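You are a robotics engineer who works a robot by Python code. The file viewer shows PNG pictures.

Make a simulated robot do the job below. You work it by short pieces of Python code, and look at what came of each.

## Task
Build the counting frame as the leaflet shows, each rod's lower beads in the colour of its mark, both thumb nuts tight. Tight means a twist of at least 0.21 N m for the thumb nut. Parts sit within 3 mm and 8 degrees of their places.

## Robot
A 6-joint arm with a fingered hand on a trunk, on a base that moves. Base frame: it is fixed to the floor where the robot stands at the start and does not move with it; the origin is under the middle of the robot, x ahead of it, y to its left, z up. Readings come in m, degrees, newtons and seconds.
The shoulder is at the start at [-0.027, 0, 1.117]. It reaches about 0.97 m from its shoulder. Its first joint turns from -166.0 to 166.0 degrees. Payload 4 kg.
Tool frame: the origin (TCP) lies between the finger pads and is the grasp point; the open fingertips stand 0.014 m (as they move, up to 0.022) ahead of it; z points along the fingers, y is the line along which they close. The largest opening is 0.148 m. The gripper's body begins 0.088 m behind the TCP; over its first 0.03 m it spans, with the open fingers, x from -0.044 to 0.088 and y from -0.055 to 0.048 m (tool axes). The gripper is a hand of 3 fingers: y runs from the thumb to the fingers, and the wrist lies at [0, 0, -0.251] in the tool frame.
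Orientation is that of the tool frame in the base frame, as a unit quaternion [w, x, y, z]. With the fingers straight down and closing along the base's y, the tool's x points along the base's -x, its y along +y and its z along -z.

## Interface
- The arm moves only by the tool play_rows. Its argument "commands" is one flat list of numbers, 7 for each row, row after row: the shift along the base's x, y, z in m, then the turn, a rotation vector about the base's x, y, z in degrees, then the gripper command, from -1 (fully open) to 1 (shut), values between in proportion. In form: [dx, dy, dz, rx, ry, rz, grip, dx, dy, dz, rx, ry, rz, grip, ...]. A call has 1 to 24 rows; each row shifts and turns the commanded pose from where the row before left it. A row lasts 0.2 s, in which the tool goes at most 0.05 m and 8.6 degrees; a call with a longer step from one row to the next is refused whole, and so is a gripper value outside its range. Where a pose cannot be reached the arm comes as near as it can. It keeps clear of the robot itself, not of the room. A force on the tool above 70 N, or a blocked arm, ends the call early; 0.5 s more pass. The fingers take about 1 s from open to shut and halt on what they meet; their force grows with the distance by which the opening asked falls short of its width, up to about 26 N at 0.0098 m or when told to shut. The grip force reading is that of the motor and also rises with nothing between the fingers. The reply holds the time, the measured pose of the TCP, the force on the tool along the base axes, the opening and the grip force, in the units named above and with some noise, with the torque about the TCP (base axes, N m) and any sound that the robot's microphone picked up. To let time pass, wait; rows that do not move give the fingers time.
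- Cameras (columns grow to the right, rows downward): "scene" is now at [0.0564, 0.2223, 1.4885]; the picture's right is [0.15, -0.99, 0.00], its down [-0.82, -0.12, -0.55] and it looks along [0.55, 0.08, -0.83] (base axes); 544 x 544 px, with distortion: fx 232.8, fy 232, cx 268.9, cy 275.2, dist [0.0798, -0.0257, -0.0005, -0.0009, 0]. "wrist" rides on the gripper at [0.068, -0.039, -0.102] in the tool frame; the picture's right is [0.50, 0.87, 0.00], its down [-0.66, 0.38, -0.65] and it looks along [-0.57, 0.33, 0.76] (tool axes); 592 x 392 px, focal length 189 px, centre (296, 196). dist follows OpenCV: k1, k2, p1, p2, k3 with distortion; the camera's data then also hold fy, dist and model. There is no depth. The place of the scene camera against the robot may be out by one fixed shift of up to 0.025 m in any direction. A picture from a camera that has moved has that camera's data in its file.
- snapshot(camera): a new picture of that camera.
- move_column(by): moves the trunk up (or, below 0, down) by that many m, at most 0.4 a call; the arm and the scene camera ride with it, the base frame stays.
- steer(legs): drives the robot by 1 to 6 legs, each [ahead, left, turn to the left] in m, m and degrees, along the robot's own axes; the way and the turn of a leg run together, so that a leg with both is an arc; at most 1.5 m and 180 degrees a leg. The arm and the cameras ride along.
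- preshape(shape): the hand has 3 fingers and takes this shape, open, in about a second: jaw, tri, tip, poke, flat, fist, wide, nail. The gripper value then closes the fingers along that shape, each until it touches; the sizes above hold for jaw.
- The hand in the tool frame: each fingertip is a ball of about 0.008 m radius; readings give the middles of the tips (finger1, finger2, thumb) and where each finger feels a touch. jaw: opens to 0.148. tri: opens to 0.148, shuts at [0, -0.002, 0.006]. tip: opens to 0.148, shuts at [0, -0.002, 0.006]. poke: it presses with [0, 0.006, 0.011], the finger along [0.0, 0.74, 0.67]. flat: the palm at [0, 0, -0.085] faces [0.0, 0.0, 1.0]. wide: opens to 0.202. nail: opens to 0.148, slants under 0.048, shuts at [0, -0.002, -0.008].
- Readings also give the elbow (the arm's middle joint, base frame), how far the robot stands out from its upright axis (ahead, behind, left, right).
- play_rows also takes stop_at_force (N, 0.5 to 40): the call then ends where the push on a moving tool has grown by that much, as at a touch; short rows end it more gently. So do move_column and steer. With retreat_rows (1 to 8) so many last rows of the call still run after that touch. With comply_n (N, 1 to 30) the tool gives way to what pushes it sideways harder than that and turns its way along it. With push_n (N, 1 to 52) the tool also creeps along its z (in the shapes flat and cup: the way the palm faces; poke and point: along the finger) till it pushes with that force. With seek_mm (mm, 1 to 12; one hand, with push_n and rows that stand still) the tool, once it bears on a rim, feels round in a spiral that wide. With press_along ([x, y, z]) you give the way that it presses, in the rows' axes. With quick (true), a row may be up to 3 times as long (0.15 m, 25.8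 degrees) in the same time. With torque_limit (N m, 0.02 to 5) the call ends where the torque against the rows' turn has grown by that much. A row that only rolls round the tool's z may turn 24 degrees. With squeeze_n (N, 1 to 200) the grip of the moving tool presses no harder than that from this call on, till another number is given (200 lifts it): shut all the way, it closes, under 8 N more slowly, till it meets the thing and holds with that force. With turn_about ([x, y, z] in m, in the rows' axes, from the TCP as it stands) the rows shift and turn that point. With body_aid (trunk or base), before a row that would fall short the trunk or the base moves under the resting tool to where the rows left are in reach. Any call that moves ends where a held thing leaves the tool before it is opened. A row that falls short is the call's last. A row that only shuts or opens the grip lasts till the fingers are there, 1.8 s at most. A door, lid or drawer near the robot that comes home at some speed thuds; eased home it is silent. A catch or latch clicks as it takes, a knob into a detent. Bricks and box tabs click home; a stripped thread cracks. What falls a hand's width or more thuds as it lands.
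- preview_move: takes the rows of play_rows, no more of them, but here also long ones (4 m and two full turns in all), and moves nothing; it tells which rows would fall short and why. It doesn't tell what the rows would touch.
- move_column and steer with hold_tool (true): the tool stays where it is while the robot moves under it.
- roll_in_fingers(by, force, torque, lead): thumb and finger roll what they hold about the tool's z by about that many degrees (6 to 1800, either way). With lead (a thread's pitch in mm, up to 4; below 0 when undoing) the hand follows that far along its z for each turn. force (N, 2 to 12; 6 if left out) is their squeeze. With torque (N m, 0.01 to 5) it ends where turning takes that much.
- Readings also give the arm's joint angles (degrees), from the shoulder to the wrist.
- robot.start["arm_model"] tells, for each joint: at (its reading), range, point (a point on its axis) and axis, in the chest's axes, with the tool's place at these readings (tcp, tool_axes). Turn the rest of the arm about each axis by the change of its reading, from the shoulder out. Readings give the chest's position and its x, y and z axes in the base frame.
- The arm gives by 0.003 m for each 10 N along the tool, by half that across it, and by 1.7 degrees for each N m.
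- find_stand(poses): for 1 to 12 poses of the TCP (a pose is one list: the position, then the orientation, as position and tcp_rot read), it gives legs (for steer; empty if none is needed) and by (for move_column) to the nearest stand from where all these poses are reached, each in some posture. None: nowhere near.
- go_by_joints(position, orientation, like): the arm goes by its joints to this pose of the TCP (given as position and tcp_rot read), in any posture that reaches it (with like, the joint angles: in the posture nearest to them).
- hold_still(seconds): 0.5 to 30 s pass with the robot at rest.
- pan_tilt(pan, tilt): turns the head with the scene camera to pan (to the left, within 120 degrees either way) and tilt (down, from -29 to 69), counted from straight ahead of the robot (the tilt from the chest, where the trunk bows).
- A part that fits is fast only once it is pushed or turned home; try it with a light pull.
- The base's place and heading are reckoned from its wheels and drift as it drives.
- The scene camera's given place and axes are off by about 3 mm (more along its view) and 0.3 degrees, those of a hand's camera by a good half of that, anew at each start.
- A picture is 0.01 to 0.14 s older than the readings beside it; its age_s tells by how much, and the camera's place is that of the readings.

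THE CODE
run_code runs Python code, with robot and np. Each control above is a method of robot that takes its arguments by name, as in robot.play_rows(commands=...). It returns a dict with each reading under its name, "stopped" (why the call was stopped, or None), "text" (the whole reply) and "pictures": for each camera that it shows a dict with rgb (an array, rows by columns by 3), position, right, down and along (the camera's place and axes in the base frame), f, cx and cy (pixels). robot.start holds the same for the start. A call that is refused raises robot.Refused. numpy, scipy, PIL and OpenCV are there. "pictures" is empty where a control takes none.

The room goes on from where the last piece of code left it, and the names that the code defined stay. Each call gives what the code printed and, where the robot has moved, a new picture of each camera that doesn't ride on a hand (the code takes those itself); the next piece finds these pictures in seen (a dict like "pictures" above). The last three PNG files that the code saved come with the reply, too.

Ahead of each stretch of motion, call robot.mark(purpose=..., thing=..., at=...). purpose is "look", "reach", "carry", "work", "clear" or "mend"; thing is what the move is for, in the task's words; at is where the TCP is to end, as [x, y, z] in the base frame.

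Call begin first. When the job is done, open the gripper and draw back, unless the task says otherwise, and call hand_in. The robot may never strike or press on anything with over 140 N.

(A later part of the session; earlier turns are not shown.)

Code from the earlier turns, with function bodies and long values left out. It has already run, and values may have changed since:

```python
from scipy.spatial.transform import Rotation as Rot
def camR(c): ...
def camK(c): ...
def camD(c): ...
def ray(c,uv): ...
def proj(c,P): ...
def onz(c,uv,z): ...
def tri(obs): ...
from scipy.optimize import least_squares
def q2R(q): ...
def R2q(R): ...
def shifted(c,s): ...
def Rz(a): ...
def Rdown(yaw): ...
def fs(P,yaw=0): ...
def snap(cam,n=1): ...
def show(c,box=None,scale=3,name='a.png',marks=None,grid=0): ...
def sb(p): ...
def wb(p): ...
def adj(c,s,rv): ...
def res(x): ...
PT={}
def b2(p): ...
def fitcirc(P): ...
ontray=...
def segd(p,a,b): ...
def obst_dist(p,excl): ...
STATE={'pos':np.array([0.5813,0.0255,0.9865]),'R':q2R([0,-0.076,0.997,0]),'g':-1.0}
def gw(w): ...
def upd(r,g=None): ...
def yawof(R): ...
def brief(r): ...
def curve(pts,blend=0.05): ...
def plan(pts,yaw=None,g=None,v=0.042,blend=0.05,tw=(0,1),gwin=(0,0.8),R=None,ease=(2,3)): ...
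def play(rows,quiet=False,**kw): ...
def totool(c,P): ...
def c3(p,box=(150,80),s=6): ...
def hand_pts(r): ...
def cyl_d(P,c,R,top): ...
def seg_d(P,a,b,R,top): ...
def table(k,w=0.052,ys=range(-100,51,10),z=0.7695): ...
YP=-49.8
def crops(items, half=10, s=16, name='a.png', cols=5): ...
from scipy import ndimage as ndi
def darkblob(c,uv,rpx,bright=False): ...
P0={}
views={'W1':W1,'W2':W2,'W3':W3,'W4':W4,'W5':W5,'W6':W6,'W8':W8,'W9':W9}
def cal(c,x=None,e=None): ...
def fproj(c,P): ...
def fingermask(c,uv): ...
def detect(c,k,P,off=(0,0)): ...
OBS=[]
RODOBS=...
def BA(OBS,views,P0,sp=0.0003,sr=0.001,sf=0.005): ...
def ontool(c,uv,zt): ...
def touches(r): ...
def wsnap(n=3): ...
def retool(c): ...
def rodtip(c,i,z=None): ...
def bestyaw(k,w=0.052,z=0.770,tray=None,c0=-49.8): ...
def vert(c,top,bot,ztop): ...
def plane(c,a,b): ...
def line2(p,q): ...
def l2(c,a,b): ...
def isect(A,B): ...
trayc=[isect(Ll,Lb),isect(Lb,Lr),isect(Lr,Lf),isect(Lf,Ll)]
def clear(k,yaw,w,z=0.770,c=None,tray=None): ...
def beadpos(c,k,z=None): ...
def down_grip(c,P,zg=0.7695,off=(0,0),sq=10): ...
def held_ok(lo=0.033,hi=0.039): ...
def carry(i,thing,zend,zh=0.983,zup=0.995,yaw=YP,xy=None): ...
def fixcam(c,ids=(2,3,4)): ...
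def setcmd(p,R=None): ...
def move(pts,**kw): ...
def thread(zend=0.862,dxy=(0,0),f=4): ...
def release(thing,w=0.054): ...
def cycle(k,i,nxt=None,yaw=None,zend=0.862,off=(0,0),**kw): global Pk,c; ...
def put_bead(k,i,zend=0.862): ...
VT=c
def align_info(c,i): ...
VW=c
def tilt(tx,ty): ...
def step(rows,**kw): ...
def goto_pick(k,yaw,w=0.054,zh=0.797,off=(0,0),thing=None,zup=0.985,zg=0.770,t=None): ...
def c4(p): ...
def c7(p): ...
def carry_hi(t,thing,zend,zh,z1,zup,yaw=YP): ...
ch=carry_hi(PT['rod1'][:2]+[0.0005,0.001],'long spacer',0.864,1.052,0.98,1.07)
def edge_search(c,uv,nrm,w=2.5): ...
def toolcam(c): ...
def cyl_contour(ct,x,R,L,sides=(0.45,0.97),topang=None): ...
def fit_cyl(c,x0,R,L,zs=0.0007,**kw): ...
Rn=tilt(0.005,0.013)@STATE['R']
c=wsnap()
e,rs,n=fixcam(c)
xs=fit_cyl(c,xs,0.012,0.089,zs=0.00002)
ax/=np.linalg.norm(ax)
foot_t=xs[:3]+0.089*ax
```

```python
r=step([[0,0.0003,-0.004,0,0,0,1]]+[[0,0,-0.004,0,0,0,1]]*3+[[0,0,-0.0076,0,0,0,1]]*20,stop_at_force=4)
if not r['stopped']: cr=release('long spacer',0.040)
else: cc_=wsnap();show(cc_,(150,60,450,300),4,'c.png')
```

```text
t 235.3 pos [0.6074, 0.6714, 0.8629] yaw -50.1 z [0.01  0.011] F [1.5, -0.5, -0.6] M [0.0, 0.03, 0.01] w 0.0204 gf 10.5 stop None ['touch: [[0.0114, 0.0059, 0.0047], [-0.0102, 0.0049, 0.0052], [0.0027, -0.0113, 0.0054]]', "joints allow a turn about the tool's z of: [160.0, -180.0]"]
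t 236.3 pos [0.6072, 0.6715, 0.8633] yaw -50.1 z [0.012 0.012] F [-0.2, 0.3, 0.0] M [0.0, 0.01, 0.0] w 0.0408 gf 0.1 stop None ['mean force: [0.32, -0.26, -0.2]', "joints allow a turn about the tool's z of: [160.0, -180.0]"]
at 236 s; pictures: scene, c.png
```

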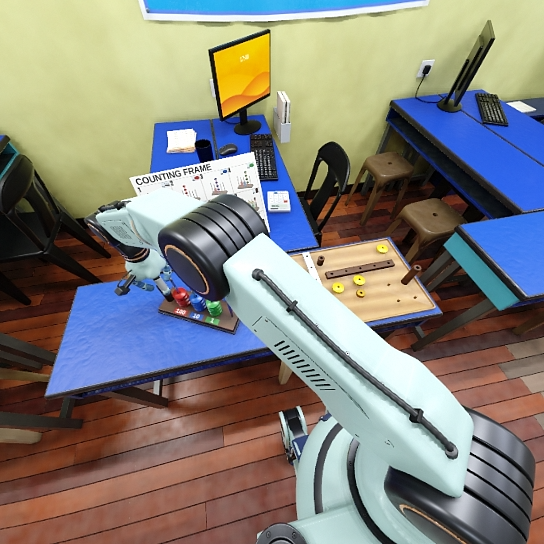

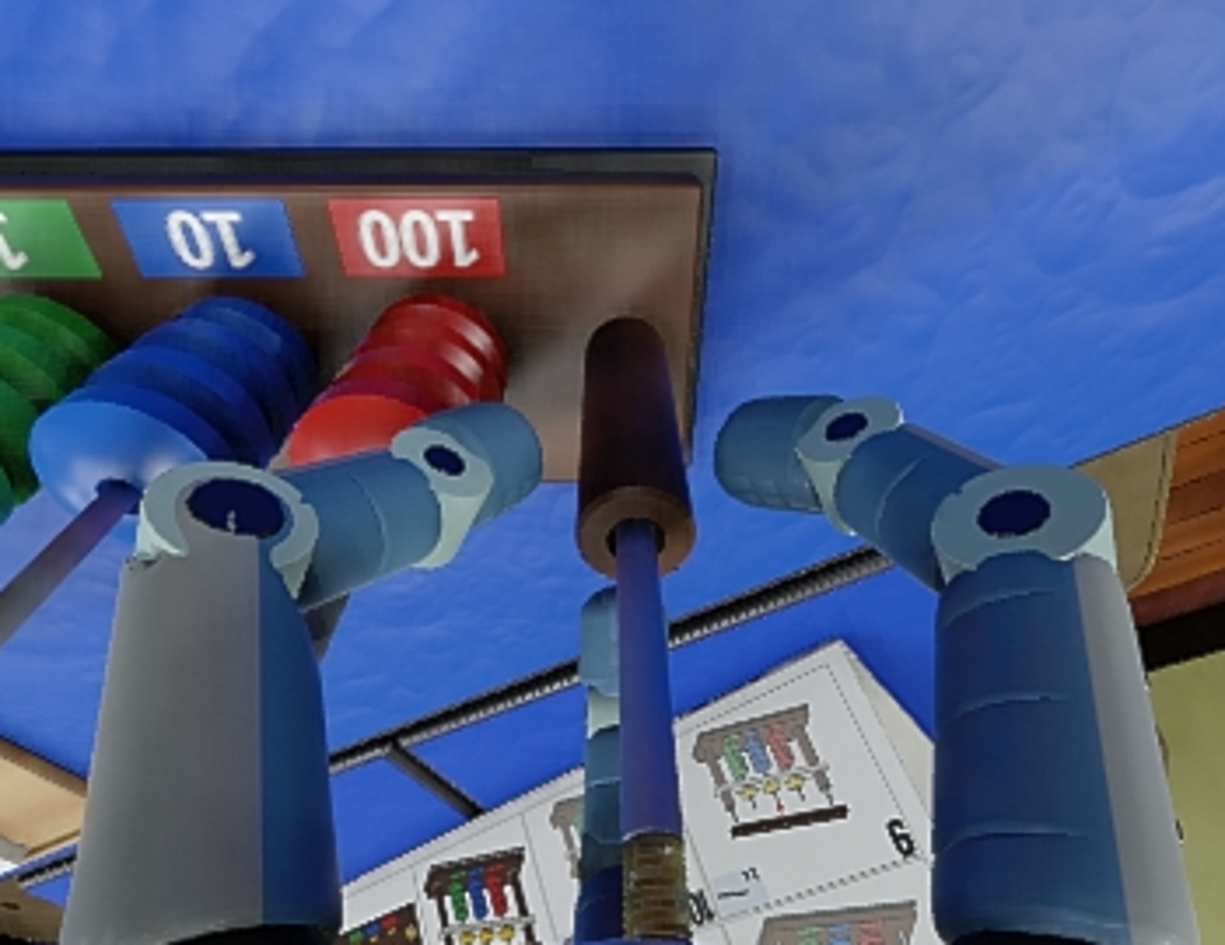

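```python
_plan=plan
def plan(pts,**kw):
    rows=_plan(pts,**kw)
    if len(rows)>24:
        k2=dict(kw); k2['v']=0.0497
        for ez in ((2,3),(1,3),(1,2)):
            k2['ease']=ez; r2=_plan(pts,**k2)
            if len(r2)<=24: return r2
    return rows
c,Pk=goto_pick('lB',YP,w=0.040,zh=0.866,zg=0.8386)
xs=fit_cyl(c,np.r_[(c['tR'].T@(Pk-c['tp']))[:2],0.5*(c['tp'][2]+STATE['r']['position'][2])-0.8426,0,0],0.012,0.089,zs=0.00002,topang=np.linspace(95,265,18))
ax=np.array([xs[3],xs[4],1]);ax/=np.linalg.norm(ax);print(c['tp']+c['tR']@xs[:3],c['tp']+c['tR']@(xs[:3]+0.089*ax),STATE['pos'])
```

```text
t 241.3 pos [0.6406, -0.1378, 0.8663] yaw -49.9 z [-0.002  0.005] F [0.3, -0.3, -0.4] M [-0.01, -0.03, 0.01] w 0.0412 gf 0.1 stop None ["joints allow a turn about the tool's z of: [250.0, -90.0]"]
seen [ 0.6407 -0.1413  0.8426] expected [ 0.642  -0.1406  0.8426] tool [ 0.6424 -0.139   0.8661]
cyl [-1.3989 -2.2744 23.5828 -2.4708 -2.4529] rms 0.1640626478829831 n 46 / 46
[ 0.6416 -0.1415  0.8425] [ 0.6416 -0.1414  0.7535] [ 0.642  -0.1406  0.866 ]
at 241 s; pictures: scene, a.png, b.png
```

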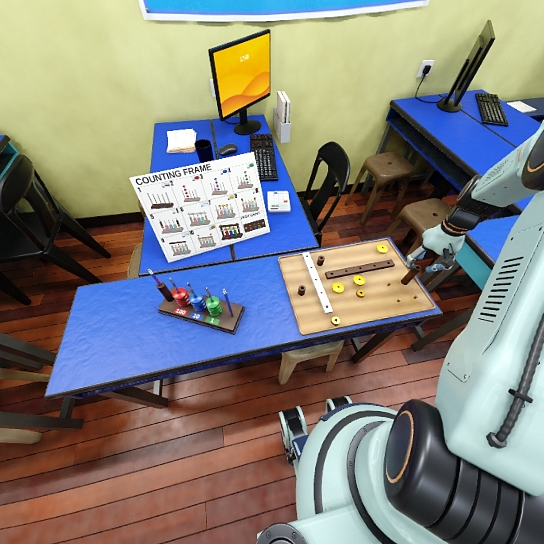

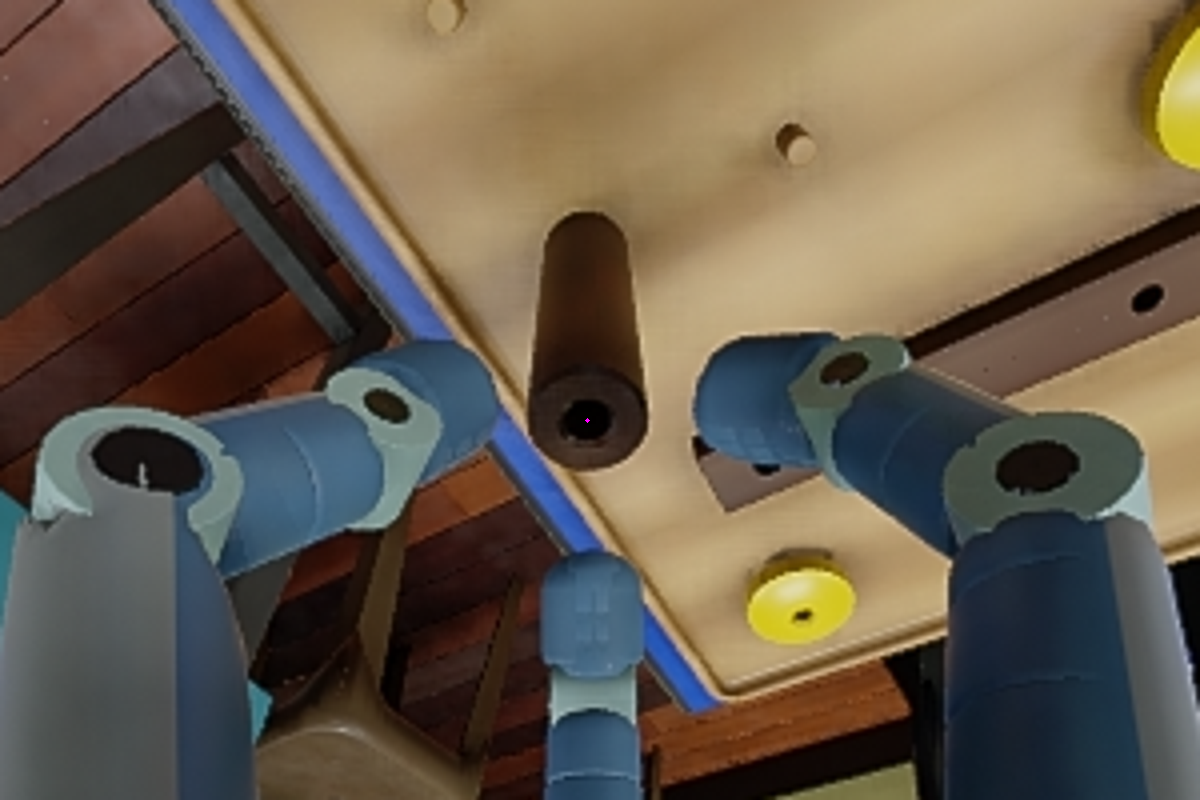

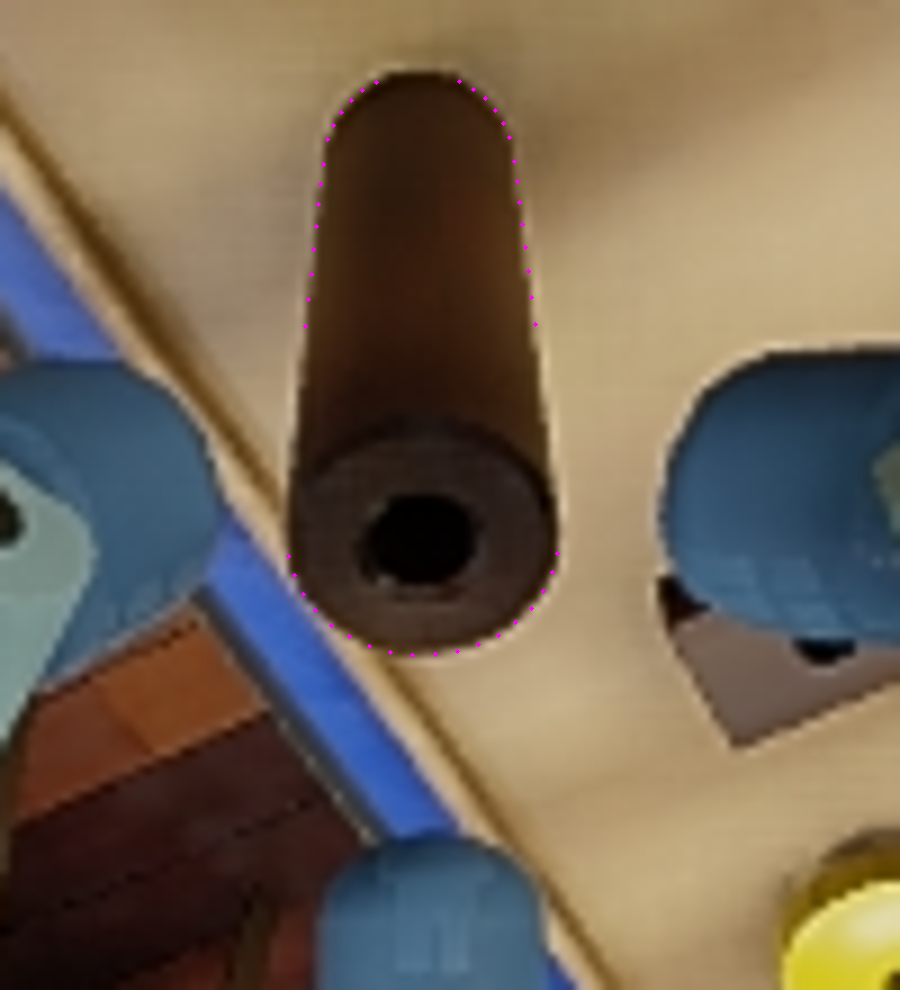

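```python
HB=np.array([-0.0003,0.0002])
cg=down_grip(c,np.array([0.6416,-0.1415,0.8426]),zg=0.8380)
def cyl_report(c,x0,L,i,ids=(2,3,4),**kw):
    e,rs,n=fixcam(c,ids);xs=fit_cyl(c,x0,0.012,L,zs=0.00002,topang=np.linspace(95,265,18),**kw)
    ax=np.array([xs[3],xs[4],1]);ax/=np.linalg.norm(ax);foot=c['tp']+e+c['tR']@(xs[:3]+L*ax); axb=c['tR']@ax
    print('fix',e*1000,rs,'axis',axb,'foot',foot,'shift mm',(PT['rod%d'%i]-foot)*1000); return xs,axb,PT['rod%d'%i][:2]-foot[:2]
if cg is not None and held_ok(0.018,0.024):
    ztop=0.5*(cg['tp'][2]+STATE['r']['position'][2])-0.8426; ontray.discard('lB')
    ch=carry_hi(PT['rod5'][:2]+[0.0003,0.0],'long spacer',0.864,1.052,0.98,1.07)
    show(ch,(200,40,480,230),5,'a.png',marks=fproj(cal(ch),[PT['rod%d'%j] for j in (1,2,3,4,5)]))
    xs,axb,d=cyl_report(ch,[0,0,ztop,0,0],0.089,5)
```

```text
t 243.0 pos [0.6408, -0.1429, 0.8384] yaw -49.9 z [-0.     0.004] F [0.4, -0.6, 0.0] M [0.02, 0.03, 0.01] w 0.0412 gf 0.1 stop None ["joints allow a turn about the tool's z of: [250.0, -90.0]"]
t 244.3 pos [0.6405, -0.1418, 0.8382] yaw -49.9 z [-0.     0.004] F [0.0, 0.3, 0.2] M [-0.03, -0.02, -0.01] w 0.0194 gf 9.7 stop None ['mean force: [0.15, -0.07, 0.24]', 'touch: [[0.0101, 0.0067, 0.0053], [-0.0097, 0.006, 0.0058], [-0.0003, -0.0101, 0.0047]]', "joints allow a turn about the tool's z of: [250.0, -90.0]"]
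[[0.0101, 0.0067, 0.0053], [-0.0097, 0.006, 0.0058], [-0.0003, -0.0101, 0.0047]] [[0.0158, 0.0084, 0.006], [-0.0157, 0.0083, 0.0056], [-0.0003, -0.0161, 0.0054]]
t 248.9 pos [0.5329, 0.4667, 1.052] yaw -50.1 z [0.001 0.002] F [0.5, 0.3, -0.1] M [-0.01, 0.0, -0.01] w 0.0185 gf 10.0 stop None ['touch: [[0.0114, 0.0077, 0.0071], [-0.0103, 0.0069, 0.0067], [-0.0002, -0.0084, 0.0049]]', "joints allow a turn about the tool's z of: [160.0, -170.0]"]
cyl [ -2.2929   2.2637  -5.0833  15.1271 -16.9286] rms 0.2673590268293665 n 46 / 46
fix [1.0168 0.1482 0.3508] [ 0.03  0.12 -0.08  0.03  0.09 -0.08] axis [-0.0219  0.0025 -0.9998] foot [0.5356 0.4672 0.9684] shift mm [ -2.1794  -0.7873 -26.7061]
at 249 s; pictures: scene, a.png, b.png
```

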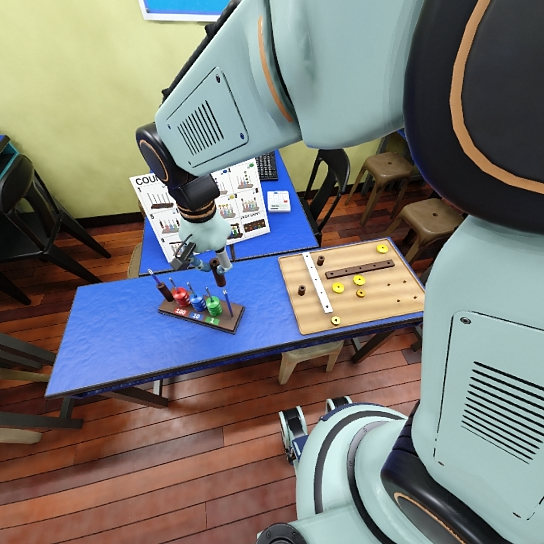

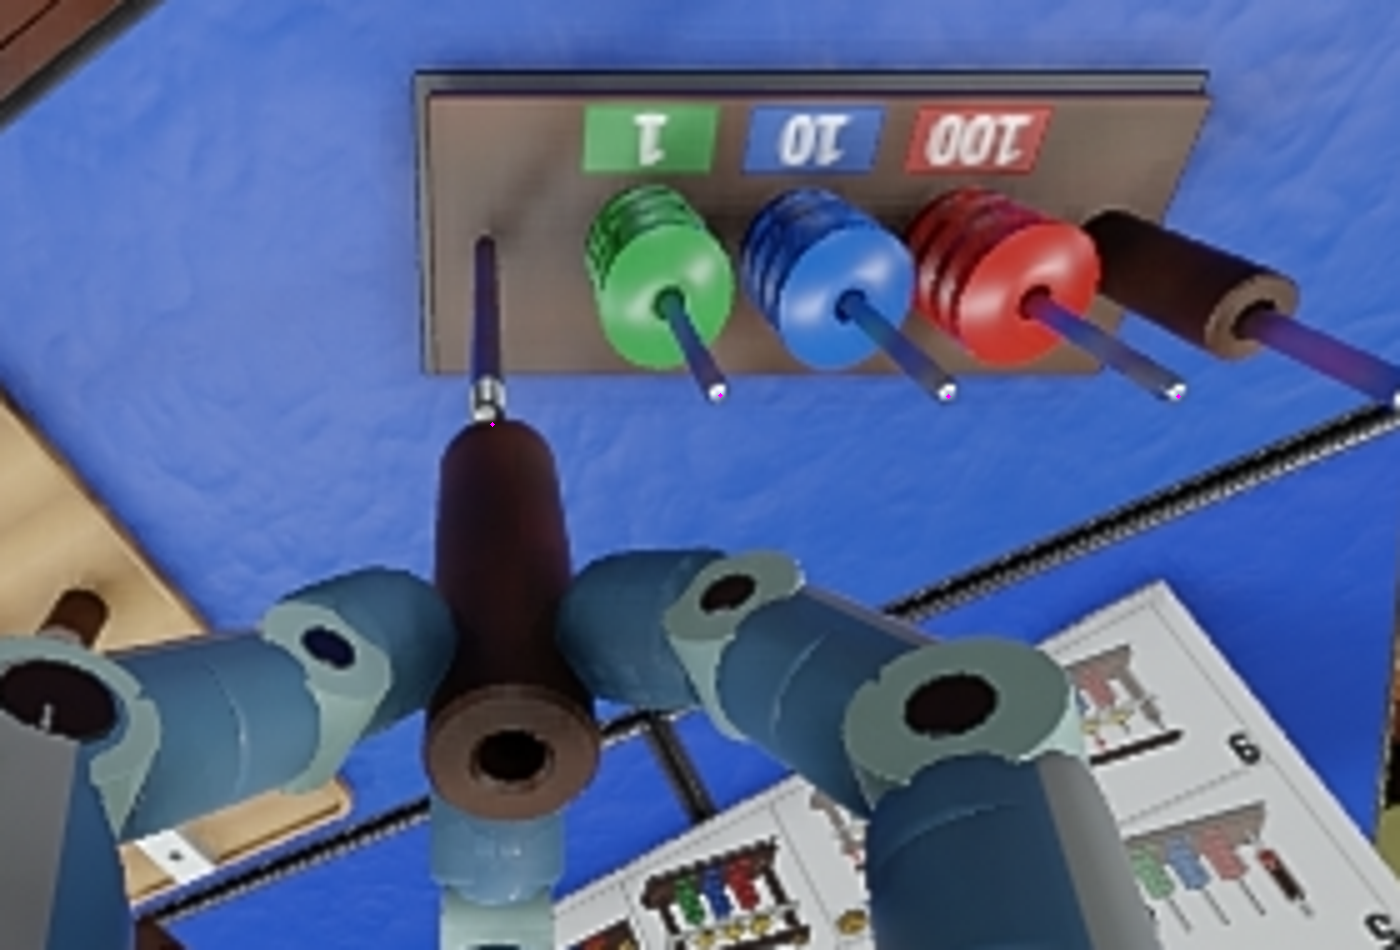

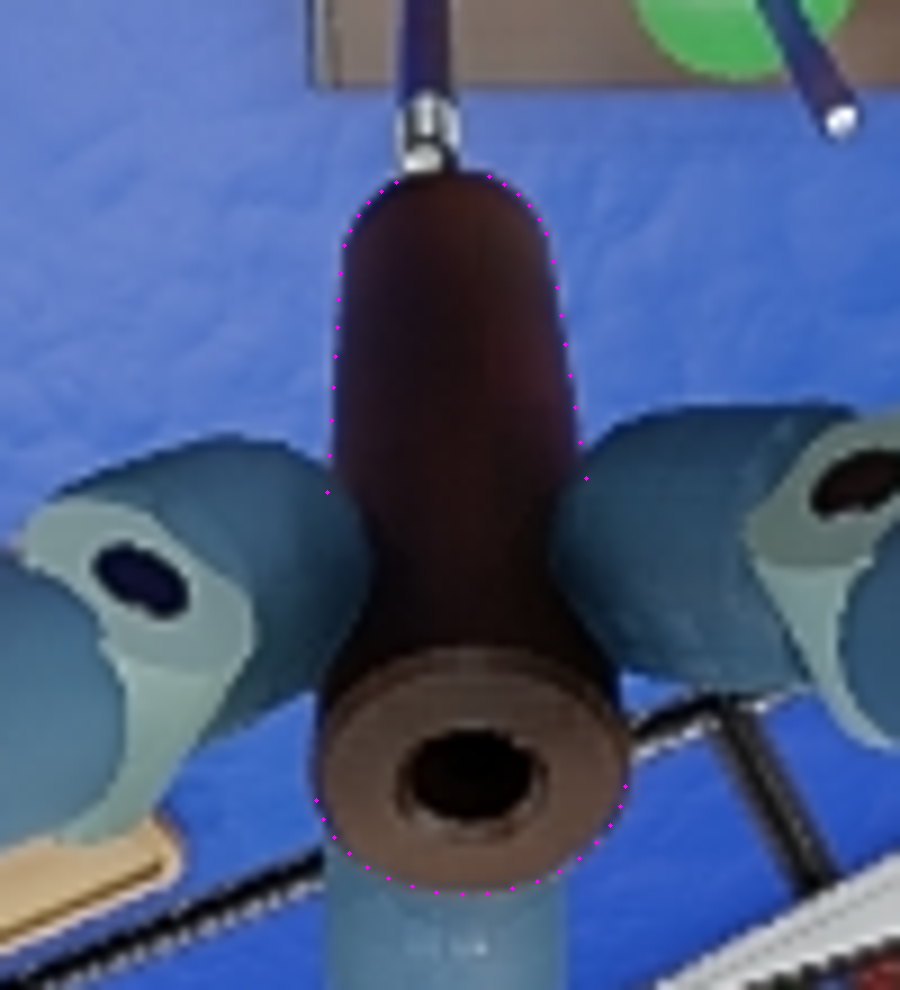

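```python
p=STATE['pos'];Rn=tilt(0.013,-0.002)@STATE['R']
r=move([[p[0]-0.0028,p[1]-0.0006,1.031]],R=Rn,v=0.012,ease=(1,1))
c=wsnap();xs,axb,d=cyl_report(c,np.r_[xs[:2],ztop-0.001,xs[3:]],0.089,5)
if np.linalg.norm(d)<0.002:
    r=step([[0.7*d[0],0.7*d[1],-0.003,0,0,0,1]]+[[0,0,-0.004,0,0,0,1]]*3+[[0,0,-0.00765,0,0,0,1]]*20,stop_at_force=4)
    if not r['stopped']: cr=release('long spacer',0.040)
    else: cc_=wsnap();show(cc_,(150,60,450,300),4,'c.png')
```

```text
t 249.8 pos [0.5312, 0.4661, 1.0305] yaw -50.1 z [0.016 0.001] F [-0.3, -0.4, -0.1] M [0.0, 0.0, 0.01] w 0.0185 gf 9.8 stop None ['touch: [[0.0112, 0.008, 0.0068], [-0.01, 0.0067, 0.0061], [0.0001, -0.0086, 0.0053]]', "joints allow a turn about the tool's z of: [160.0, -170.0]"]
cyl [ -1.3788   1.7632  -6.0831   7.8587 -13.1474] rms 0.2911219985145288 n 46 / 46
fix [-0.2211  0.8304  0.6043] [ 0.14 -0.06 -0.12  0.07  0.03 -0.  ] axis [-0.0003 -0.0005 -1.    ] foot [0.5344 0.4671 0.9474] shift mm [-0.9819 -0.7424 -5.7094]
t 257.0 pos [0.5313, 0.4662, 0.864] yaw -50.1 z [0.013 0.   ] F [1.7, -0.4, -0.3] M [-0.03, 0.0, 0.01] w 0.0194 gf 9.8 stop None ['touch: [[0.0099, 0.0073, 0.0058], [-0.01, 0.0084, 0.0049], [0.0001, -0.0092, 0.0049]]', "joints allow a turn about the tool's z of: [160.0, -180.0]"]
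t 258.2 pos [0.5312, 0.4663, 0.8643] yaw -50.1 z [0.016 0.001] F [-0.4, -0.3, 0.3] M [0.01, 0.01, -0.02] w 0.0402 gf 0.1 stop None ['mean force: [0.11, 0.05, -0.06]', "joints allow a turn about the tool's z of: [160.0, -180.0]"]
at 258 s; pictures: scene, b.png, c.png
```

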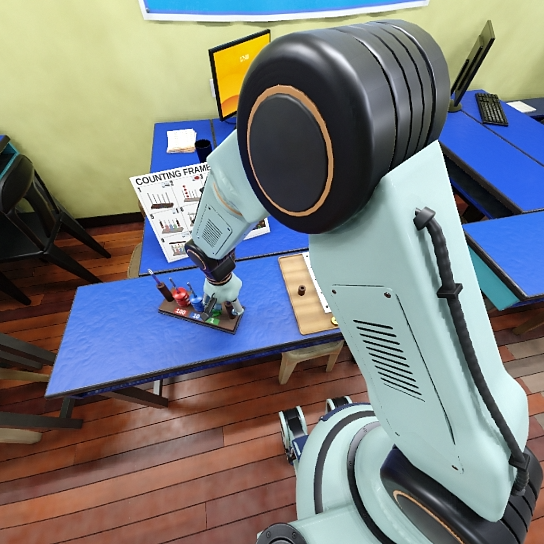

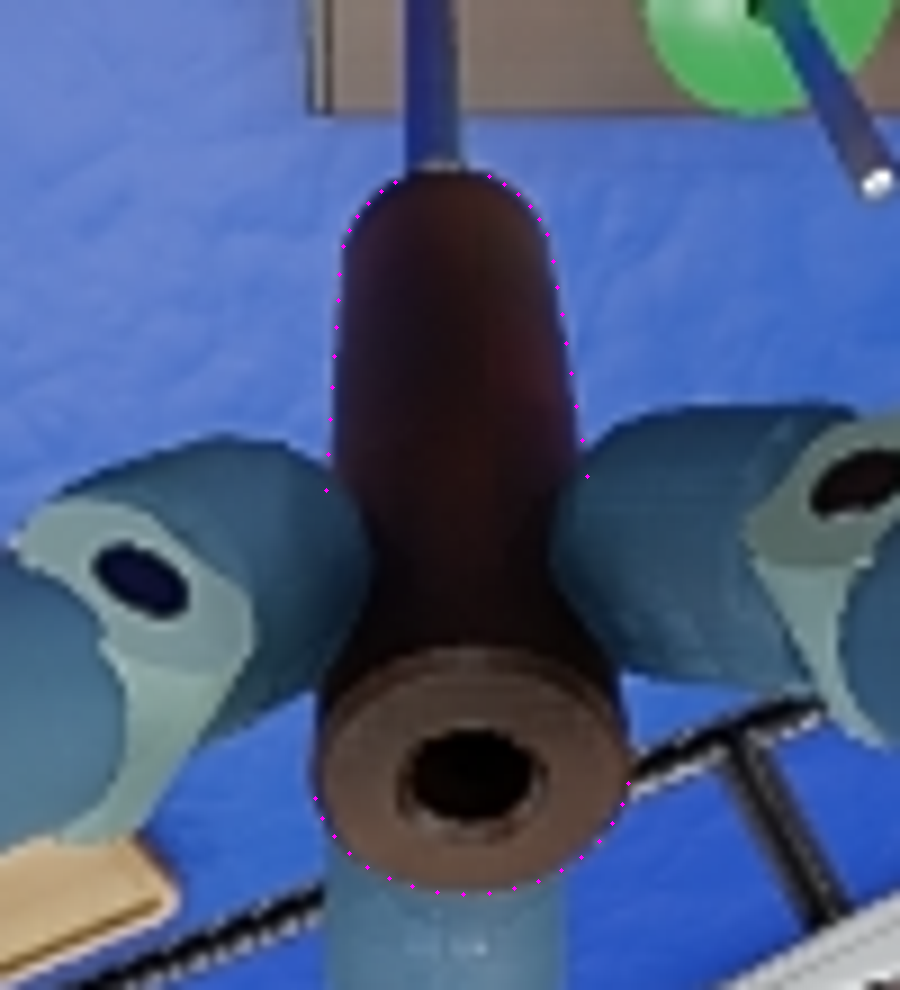

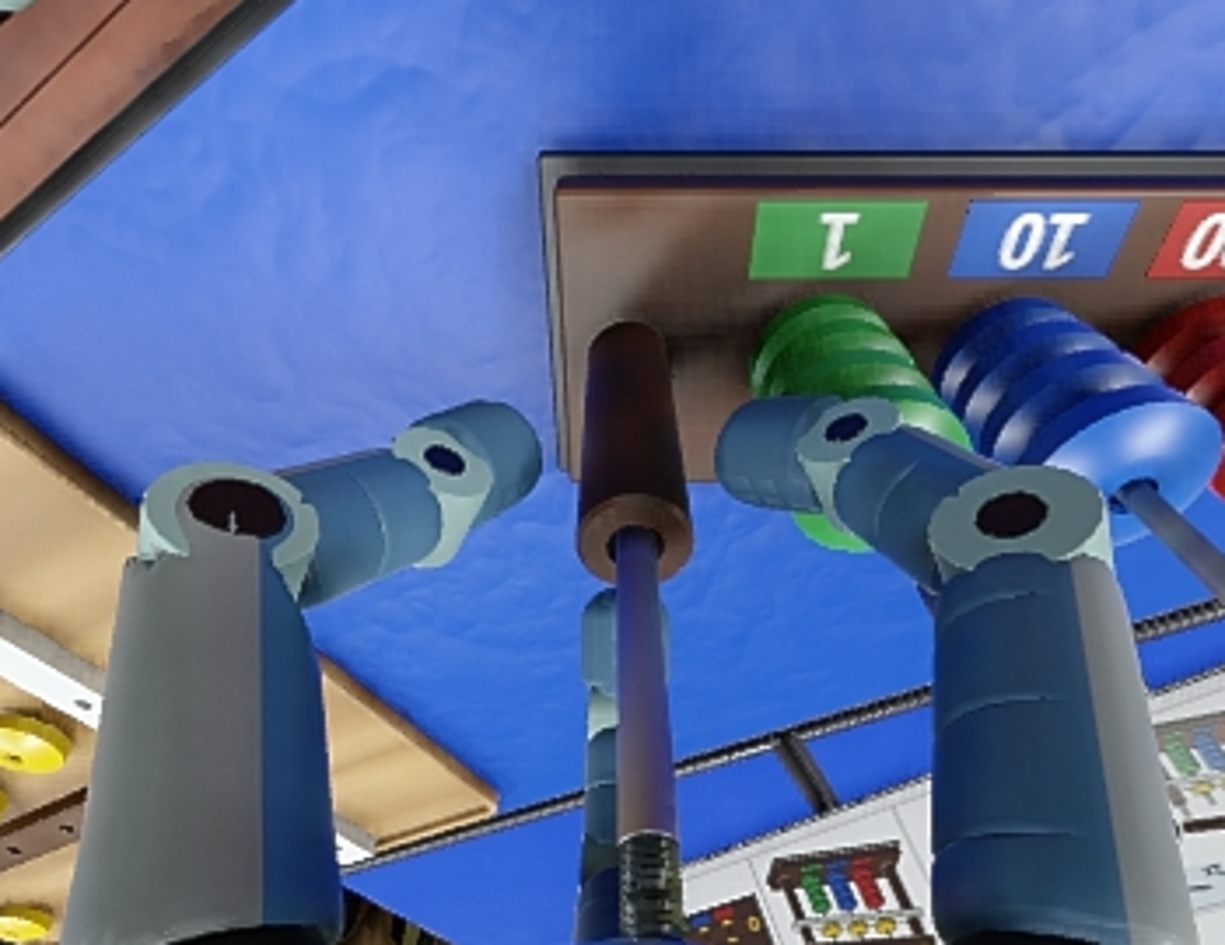

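```python
PT['W3']=np.array([0.6627,0.1705,0.7653]); PT['W']=PT['W3']
for yaw in (9.15,-170.85):
    cxy=PT['W3'][:2]+(Rdown(yaw)@[0,0.008,0])[:2]; print(yaw,cxy,clear('W',yaw,0.056,z=0.769,c=cxy))
yaw=-170.85; cxy=PT['W3'][:2]+(Rdown(yaw)@[0,0.008,0])[:2]
p=STATE['pos'];t=cxy
rows=plan([[p[0],p[1],0.997],[0.58,0.33,0.99],[t[0],t[1],0.90],[t[0],t[1],0.803]],yaw=yaw,g=gw(0.056),blend=[0.028,0.1,0.06],tw=(0.2,0.88),gwin=(0.3,0.6),v=0.046)
print(len(rows));print(rows[:8]);print(robot.preview_move(commands=[float(x) for x in rows[:24].ravel()])['text'])
```

```text
9.15 [0.6614 0.1784] (np.float64(-0.0017213089062581392), 'T')
-170.85 [0.664  0.1626] (np.float64(0.003162400082055405), 'sB')
27
[[ 0.      0.      0.0076  0.      0.     -0.      0.4595]
 [ 0.      0.      0.0152  0.      0.     -0.      0.4595]
 [ 0.      0.      0.0228  0.      0.     -0.      0.4595]
 [ 0.      0.      0.0228  0.      0.     -0.      0.4595]
 [ 0.      0.      0.0228  0.      0.     -0.      0.4595]
 [ 0.0002 -0.0006  0.0227  0.0153  0.0058 -2.1676  0.4595]
 [ 0.0046 -0.0124  0.0171  0.0311  0.0118 -4.4056  0.4595]
 [ 0.0078 -0.0211  0.0014  0.0374  0.0142 -5.2952  0.4595]]
every row is in reach
fingertips at the last pose, as now bent (base frame): [[0.689, 0.153, 0.832], [0.642, 0.146, 0.832], [0.659, 0.191, 0.832]]
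at 258 s; pictures: scene
```

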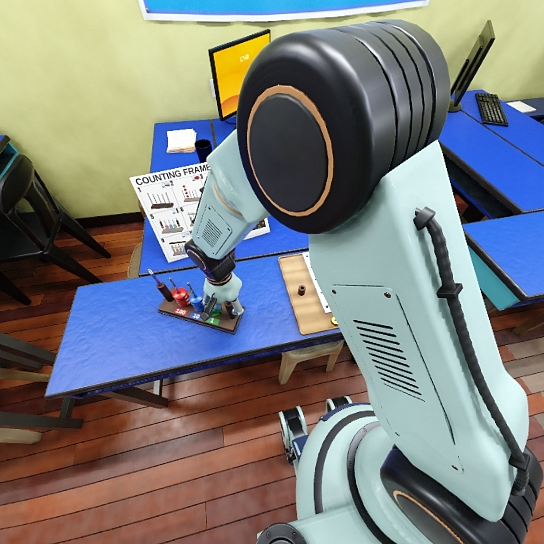

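```python
def _plan(pts,yaw=None,g=None,v=0.042,blend=0.05,tw=(0,1),gwin=(0,0.8),R=None,ease=(2,3),sm=0.5):
    C=curve([STATE['pos']]+list(pts),blend); s=np.r_[0,np.cumsum(np.linalg.norm(np.diff(C,axis=0),axis=1))]; L=s[-1]
    Rt=R if R is not None else (STATE['R'] if yaw is None else Rdown(yaw))
    rv=np.degrees(Rot.from_matrix(Rt@STATE['R'].T).as_rotvec()); ang=np.linalg.norm(rv)
    for n in range(1,60):
        wgt=np.array([min(1,(i+1)/(ease[0]+1),(n-i)/(ease[1]+1)) for i in range(n)]); u=np.r_[0,np.cumsum(wgt)]/wgt.sum()
        tt=np.arange(n+1)/n
        a=np.clip((tt-tw[0])/(tw[1]-tw[0]),0,1); a=(1-sm)*a+sm*(a*a*(3-2*a))
        if np.max(np.diff(u))*L<=v and np.max(np.diff(a))*ang<=8.4: break
    Q=np.array([np.interp(u*L,s,C[:,j]) for j in range(3)]).T
    g1=STATE['g'] if g is None else g
    G=STATE['g']+(g1-STATE['g'])*np.clip((tt-gwin[0])/(gwin[1]-gwin[0]),0,1)
    return np.c_[np.diff(Q,axis=0),np.outer(np.diff(a),rv),G[1:]]
kw=dict(yaw=yaw,g=gw(0.054),blend=[0.028,0.1,0.06],tw=(0.22,0.9),gwin=(0.3,0.6),v=0.046,sm=0.15)
pts=[[p[0],p[1],0.997],[0.58,0.33,0.99],[t[0],t[1],0.90],[t[0],t[1],0.80]]
print(len(plan(pts,**kw)))
robot.mark(purpose='reach',thing='white beam',at=[float(t[0]),float(t[1]),0.769])
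r=move(pts,**kw);print(r['fingertips'])
c=wsnap();show(c,None,3,'a.png',marks=fproj(cal(c),[PT['W%d'%i] for i in range(1,6)]))
```

```text
23
t 263.2 pos [0.6639, 0.1631, 0.8016] yaw -171.2 z [-0.002 -0.002] F [-0.1, 0.9, -0.5] M [0.02, 0.03, 0.01] w 0.0543 gf 0.2 stop None ["joints allow a turn about the tool's z of: [90.0, -250.0]"]
[[0.0297, 0.0179, 0.0058], [-0.0301, 0.0173, 0.0062], [0.0003, -0.0357, 0.0061]]
at 263 s; pictures: scene, a.png
```

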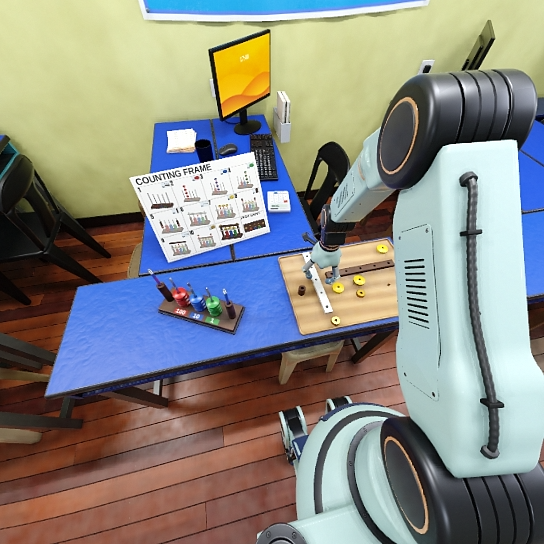

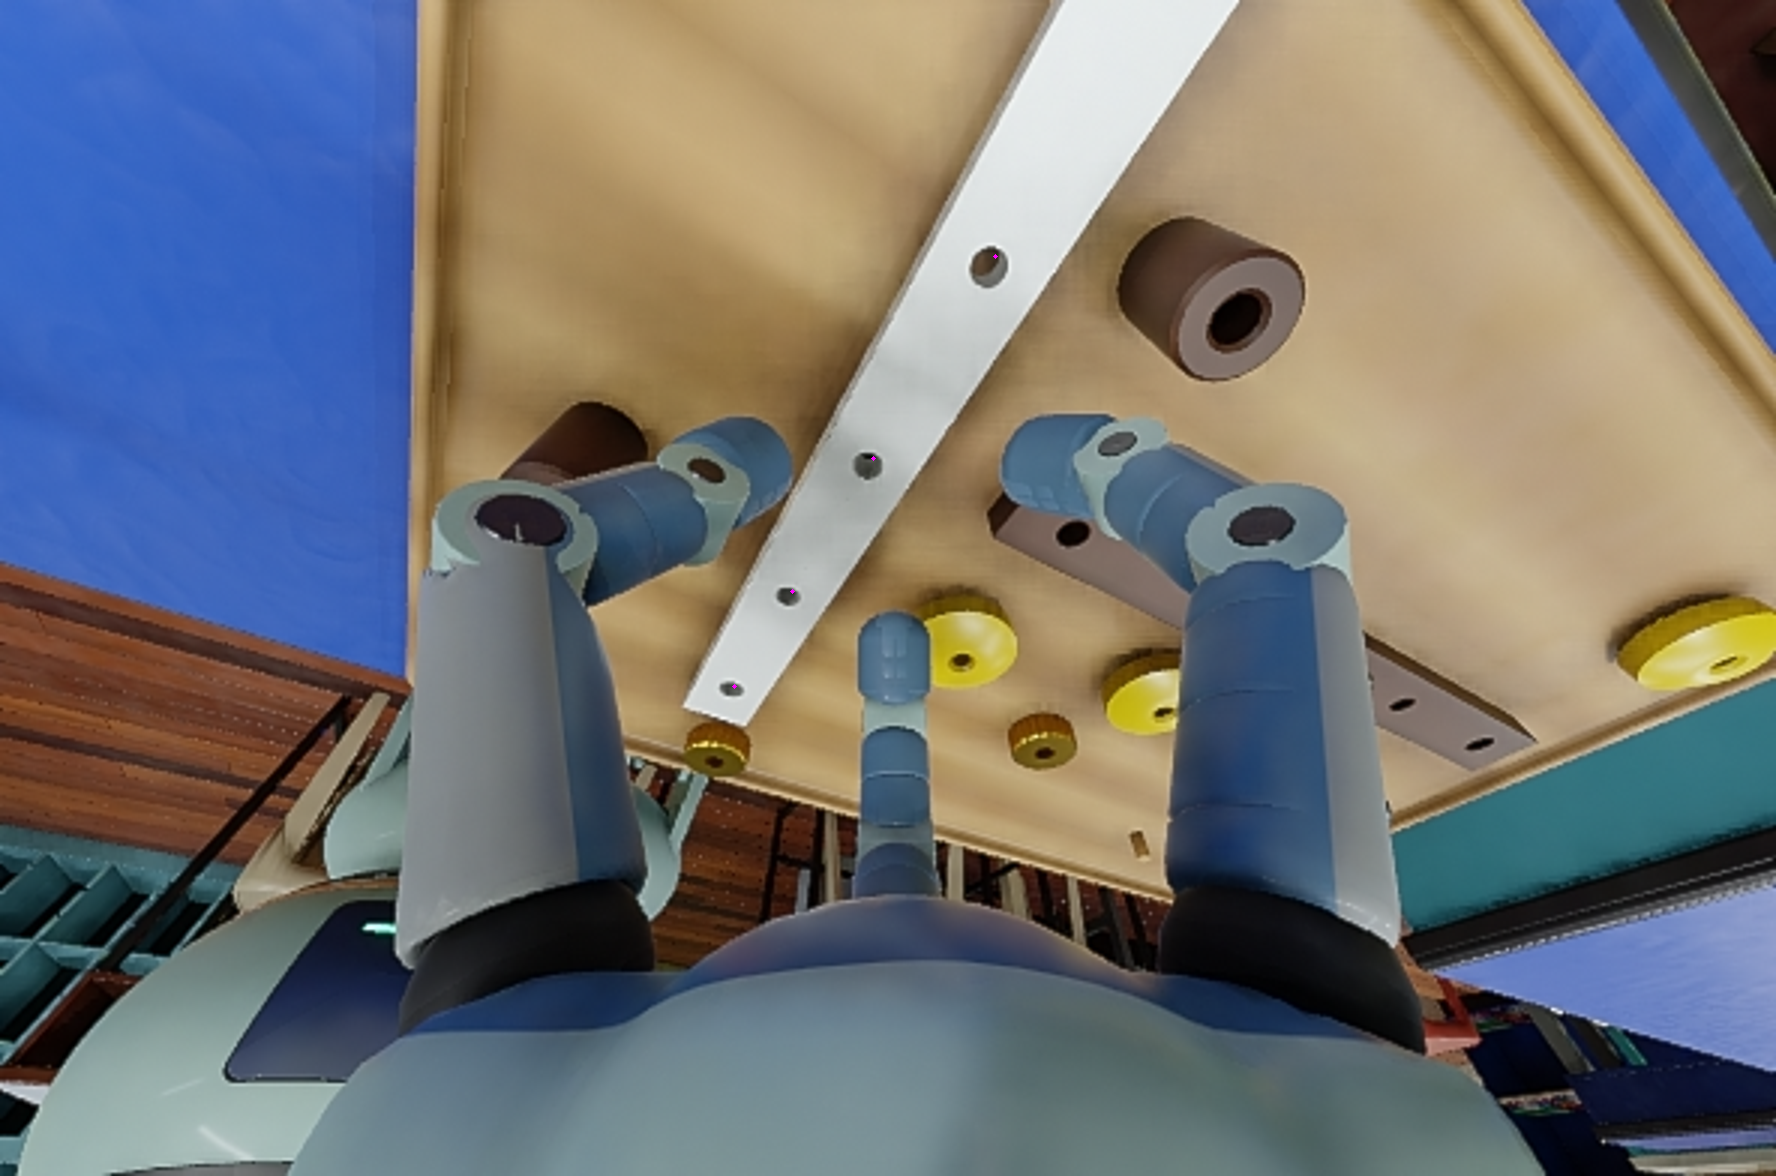

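```python
def fit_hole(c,cam,P,rho,nrm=(0,0,1),ws=(4,2,1.2),fixr=False):
    # cam: camera dict in the frame of P; circle in the plane z=P[2]
    x=np.r_[P[:2],rho]; A=np.linspace(0,2*np.pi,24,endpoint=False)
    def con(x):
        Q=np.c_[x[0]+x[2]*np.cos(A),x[1]+x[2]*np.sin(A),np.full(len(A),P[2])]; uv=fproj(cam,Q)
        t=np.roll(uv,-1,0)-np.roll(uv,1,0); t/=np.linalg.norm(t,axis=1)[:,None]; return uv,np.c_[-t[:,1],t[:,0]]
    for w in ws:
        uv,n=con(x); w=min(w,0.6*np.linalg.norm(uv-uv.mean(0),axis=1).min()+0.3); q,s=edge_search(c,uv,n,w)
        f=least_squares(lambda x:np.r_[((con(x)[0]-q)*con(x)[1]).sum(1)/0.2*np.sqrt(s/np.median(s)).clip(0,1),(x[2]-rho)/(2e-5 if fixr else 0.001)],x,loss='soft_l1',x_scale=1e-3); x=f.x
    return fproj(cam,np.r_[x[:2],P[2]])[0],x,np.sqrt(np.mean(f.fun[:-1]**2))*.2
VB=c; cc=cal(c); NEW=[]
for k,p0,rho in [('W4',(989,267),.0037),('W3',(867,464),.0037),('W2',(788,595),.0037),('W1',(731,688),.0047),('T1',(1072,532),.0047),('T4',(1403,704),.0037),('T5',(1479,743),.0047),('sB',(1236,317),.005),('nM',(1044,752),.0039),('nF',(713,762),.0039)]:
    uv,x,rms=fit_hole(c,cc,onz(cc,wb(p0),PT[k][2]),rho,ws=(1.5,1.2)); print(k,uv,x,round(rms,2),(x[:2]-PT[k][:2])*1000); NEW.append(('VB',k,uv))
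cc=cal(VT)
for k,p0,rho in [('T5',(275,138),.0047),('T4',(628,143),.0037),('T3',(978,147),.0037)]:
    uv,x,rms=fit_hole(VT,cc,onz(cc,c4(p0),PT[k][2]),rho,ws=(1.5,1.2)); print(k,uv,x,round(rms,2),(x[:2]-PT[k][:2])*1000); NEW.append(('VT',k,uv))
cc=cal(VW)
for k,p0,rho in [('W3',(267,325),.0037),('W4',(359,535),.0037),('W5',(423,677),.0047),('sL',(562,83),.005)]:
    uv,x,rms=fit_hole(VW,cc,onz(cc,c4(p0),PT[k][2]),rho,ws=(1.5,1.2)); print(k,uv,x,round(rms,2),(x[:2]-PT[k][:2])*1000); NEW.append(('VW',k,uv))
views.update({'VB':VB,'VT':VT,'VW':VW})
P0.update({k:PT[k] for k in PT if k in P0 or k=='W5'})
OB2=[o for o in OBS if not (o[1] in('W3','W4','sB') and o[0]!='W1')]
a2,E2,P2=BA(OB2+RODOBS+NEW,views,P0,sp=0.0007,sr=0.001)
print(a2[:3]*1000,np.degrees(a2[3:6]),a2[6])
for n in E2: print(n,np.round(E2[n][:3]*1000,2),np.round(np.degrees(E2[n][3:]),3))
for k in P2:
    if k[0] in 'WTsnyf' or k.startswith('rod'): print(k,P2[k],np.round((P2[k]-PT[k])*1000,1))
```

```text
W4 [329.6902  89.2915] [0.7147 0.179  0.004 ] 0.14 [-2.4595 -0.6808]
W3 [289.36   155.3157] [0.6601 0.1701 0.0039] 0.15 [-2.6372 -0.3563]
W2 [262.7768 198.9253] [0.6056 0.1612 0.0038] 0.1 [-2.8422 -0.4373]
W1 [243.8564 229.8641] [0.5515 0.1525 0.0043] 0.08 [-2.5524 -0.4617]
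T1 [357.749  178.0487] [0.6811 0.1099 0.0047] 0.12 [-2.5364 -0.9093]
T4 [467.441  234.9362] [ 0.7091 -0.0543  0.0038] 0.11 [-2.8419 -2.2608]
T5 [493.3901 248.1252] [ 0.7187 -0.1088  0.0045] 0.13 [-2.5636 -2.4284]
sB [412.1909 105.8605] [0.7397 0.1425 0.0048] 0.35 [-1.2698  1.5336]
nM [348.2717 251.2494] [0.5977 0.0255 0.004 ] 0.13 [-3.0606 -1.3403]
nF [238.1134 254.0686] [0.5022 0.134  0.0039] 0.16 [-2.4413 -0.3571]
T5 [218.8691  94.8854] [ 0.7207 -0.1074  0.0048] 0.08 [-0.5929 -1.0122]
T4 [306.9527  95.9703] [ 0.7114 -0.0532  0.0041] 0.17 [-0.5214 -1.1511]
T3 [394.466   97.0345] [0.702  0.001  0.0041] 0.13 [-0.2167 -1.2025]
W3 [216.8477 141.4974] [0.6614 0.169  0.0039] 0.06 [-1.327  -1.5407]
W4 [239.9979 193.9864] [0.7158 0.1775 0.0038] 0.06 [-1.3884 -2.1707]
W5 [255.8798 229.6823] [0.77   0.1863 0.0045] 0.08 [-0.975  -1.5801]
sL [290.5324  80.2099] [0.6146 0.2285 0.0051] 0.37 [-2.1226 -1.5916]
n 146 rms px 0.1651331900018054 median 0.06890947357058508
[-1.5166 -0.622  -0.5244] [-0.0293 -0.1599  0.0078] 0.002705825514204431
VB [ 0.05  0.19 -0.43] [ 0.014  0.001 -0.004]
VT [0.01 0.35 0.17] [ 0.004 -0.001  0.007]
VW [1.74 0.7  0.4 ] [ 0.007 -0.021  0.008]
W1 [-0.13  0.18  0.05] [0.017 0.005 0.025]
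W2 [ 0.13  0.15 -0.2 ] [ 0.003  0.029 -0.038]
W3 [-0.11 -0.14  0.36] [-0.017 -0.05   0.003]
W4 [-0.12 -0.06 -0.42] [ 0.001  0.016 -0.027]
W5 [ 0.18 -0.35 -0.43] [ 0.003  0.022 -0.053]
W6 [-0.6  -0.55  1.24] [-0.002 -0.012  0.034]
W8 [-0.65 -0.42  0.15] [-0.01   0.028  0.04 ]
W9 [ 0.28 -0.01 -0.4 ] [-0.004 -0.023 -0.005]
nM [0.5995 0.0268 0.7655] [-1.3 -0.1  0.1]
nF [0.5035 0.1344 0.7655] [-1.1  0.  -0.1]
yM [0.651  0.0195 0.7706] [-1.3 -0.   0.1]
yL [0.624  0.1003 0.7704] [-1.2 -0.  -0.1]
T1 [0.6824 0.1106 0.7672] [-1.2 -0.2  0.1]
T2 [0.692  0.0564 0.7671] [-1.2 -0.   0. ]
T4 [ 0.7104 -0.0522  0.7672] [-1.5 -0.1  0.3]
W1 [0.5529 0.1529 0.7654] [-1.1 -0.  -0.1]
W4 [0.7161 0.1794 0.7662] [-1.1 -0.3  1. ]
T3 [0.7011 0.0022 0.7672] [-1.2 -0.   0. ]
W5 [0.7782 0.1859 0.7605] [ 7.2 -2.  -4.8]
sL [0.6156 0.2301 0.7889] [-1.1  0.  -0.3]
W2 [0.6073 0.1616 0.7652] [-1.2 -0.1 -0.1]
T5 [ 0.7197 -0.1063  0.7672] [-1.6  0.1  0.3]
rod1 [0.6081 0.6733 0.941 ] [-0.3  1.2 -0.6]
foot1 [0.6081 0.6728 0.7733] [-0.5  0.8 -0.7]
rod2 [0.5895 0.6217 0.9226] [-0.5  0.9 -0.6]
foot2 [0.5893 0.6215 0.7727] [-0.6  0.8 -0.7]
rod3 [0.5706 0.5701 0.9224] [-0.5  0.8 -0.6]
foot3 [0.5704 0.5699 0.7735] [-0.7  0.7 -0.7]
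rod4 [0.5515 0.5184 0.9227] [-0.6  0.7 -0.6]
foot4 [0.5516 0.5184 0.7731] [-0.8  0.6 -0.6]
rod5 [0.5327 0.4669 0.9412] [-0.7  0.5 -0.5]
foot5 [0.5328 0.4669 0.7727] [-0.9  0.5 -0.6]
W3 [0.662  0.1707 0.7663] [-0.7  0.2  1. ]
at 263 s; pictures: none, as the robot has not moved
```

```python
CAL=a2.copy(); old={k:PT[k].copy() for k in PT}
for k in PT:
    if k in P2 and k not in ('W5','W3','W4'): PT[k]=P2[k].copy()
    elif not k.startswith(('rod','foot')): PT[k]=PT[k]+[-0.0012,0,0]
trayc=[t+[-0.0012,0] for t in trayc]
XY=np.array([0.5*(P2['rod%d'%i][:2]+P2['foot%d'%i][:2]) for i in range(1,6)])
A=np.c_[np.ones(5),np.arange(2,-3,-1)];sol=np.linalg.lstsq(A,XY,rcond=None)[0];print(sol,np.linalg.norm(sol[1]),np.degrees(np.arctan2(sol[1][1],sol[1][0])),(A@sol-XY)*1000)
for i in range(5): PT['rod%d'%(i+1)][:2]=(A@sol)[i]
PT['rod1'][2]=PT['rod5'][2]=0.9411
for i in (2,3,4): PT['rod%d'%i][2]=0.9226
ROWANG=np.degrees(np.arctan2(sol[1][1],sol[1][0]));PITCH=np.linalg.norm(sol[1])
cc=cal(VB);H=np.array([onz(cc,o[2],0.7654) for o in NEW[:4]]);print(H)
s2=np.linalg.lstsq(np.c_[np.ones(4),[1,0,-1,-2]],H[:,:2],rcond=None)[0];wa=np.degrees(np.arctan2(s2[1][1],s2[1][0]));print(s2,wa,np.linalg.norm(s2[1]))
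print('edges',[VB['tR'].T@(onz(cc,wb(p),0.7654)-VB['tp']) for p in [(683,708),(746,726),(1063,0),(1240,0)]])
print('centre in tool',VB['tR'].T@(np.r_[s2[0],0.7654]-VB['tp']),yawof(VB['tR']))
PT['sB']=onz(cc,wb((1237,318)),0.7889);print(PT['sB'])
```

```text
[[0.5705 0.57  ]
 [0.0189 0.0516]] 0.05489614946267387 69.90613100707304 [[ 0.0737  0.0519]
 [-0.0813 -0.0815]
 [-0.0534  0.0159]
 [ 0.0562  0.0054]
 [ 0.0049  0.0084]]
[[0.7159 0.1789 0.7654]
 [0.6613 0.1701 0.7654]
 [0.6068 0.1612 0.7654]
 [0.5525 0.1525 0.7654]]
[[0.6614 0.1701]
 [0.0545 0.0088]] 9.194211973403428 0.055193850856080334
edges [array([-0.1322, -0.0207,  0.0362]), array([-0.1311,  0.0052,  0.0363]), array([ 0.0931, -0.0221,  0.0357]), array([0.1081, 0.004 , 0.0357])]
centre in tool [-0.0013 -0.0084  0.036 ] -171.06212258018897
[0.741  0.142  0.7889]
at 263 s; pictures: none, as the robot has not moved
```

```python
d=VB['tR']@np.array([-0.0013,-0.0015,0]); g=STATE['g']; dz=0.7685-0.8015
rows=np.zeros((7,7));rows[:,6]=g;rows[:,2]=dz*np.array([.18,.2,.2,.18,.12,.07,.05]);rows[0,:2]=d[:2];rows[0,5]=0.3
r=step(rows,stop_at_force=2.0)
if r['position'][2]<0.7715:
    r=step([[0,0,0,0,0,0,1.0]],squeeze_n=16);print(r['fingertips'])
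cg=wsnap();show(cg,None,3,'a.png');print(cg['tp'])
```

```text
t 265.4 pos [0.6631, 0.163, 0.7709] yaw -170.6 z [ 0.    -0.004] F [0.1, 0.3, -0.4] M [-0.02, -0.02, 0.02] w 0.0547 gf 0.1 stop stopped in row 7: the force on the tool changed by as much as was asked; the commanded pose now lies on the row's line, as far along as the tool got ['touch: [[0.0303, 0.0151, 0.0144], [-0.029, 0.0192, 0.0153], -]', "joints allow a turn about the tool's z of: [90.0, -250.0]", "stopped in row 7: the force on the tool changed by as much as was asked; the commanded pose now lies on the row's line, as far along as the tool got"]
t 266.7 pos [0.6629, 0.1642, 0.7707] yaw -170.6 z [ 0.    -0.004] F [1.1, -1.0, 3.1] M [-0.03, -0.1, -0.01] w 0.0337 gf 3.0 stop None ['mean force: [0.01, -0.31, 1.15]', 'touch: [[0.018, 0.0066, 0.014], -, [0.0, -0.0217, 0.0058]]', "joints allow a turn about the tool's z of: [90.0, -250.0]"]
[[0.0181, 0.0109, 0.0067], [-0.0212, 0.0116, 0.0064], [0.0001, -0.0296, 0.0052]]
[0.6625 0.1617 0.7708]
at 267 s; pictures: scene, a.png
```

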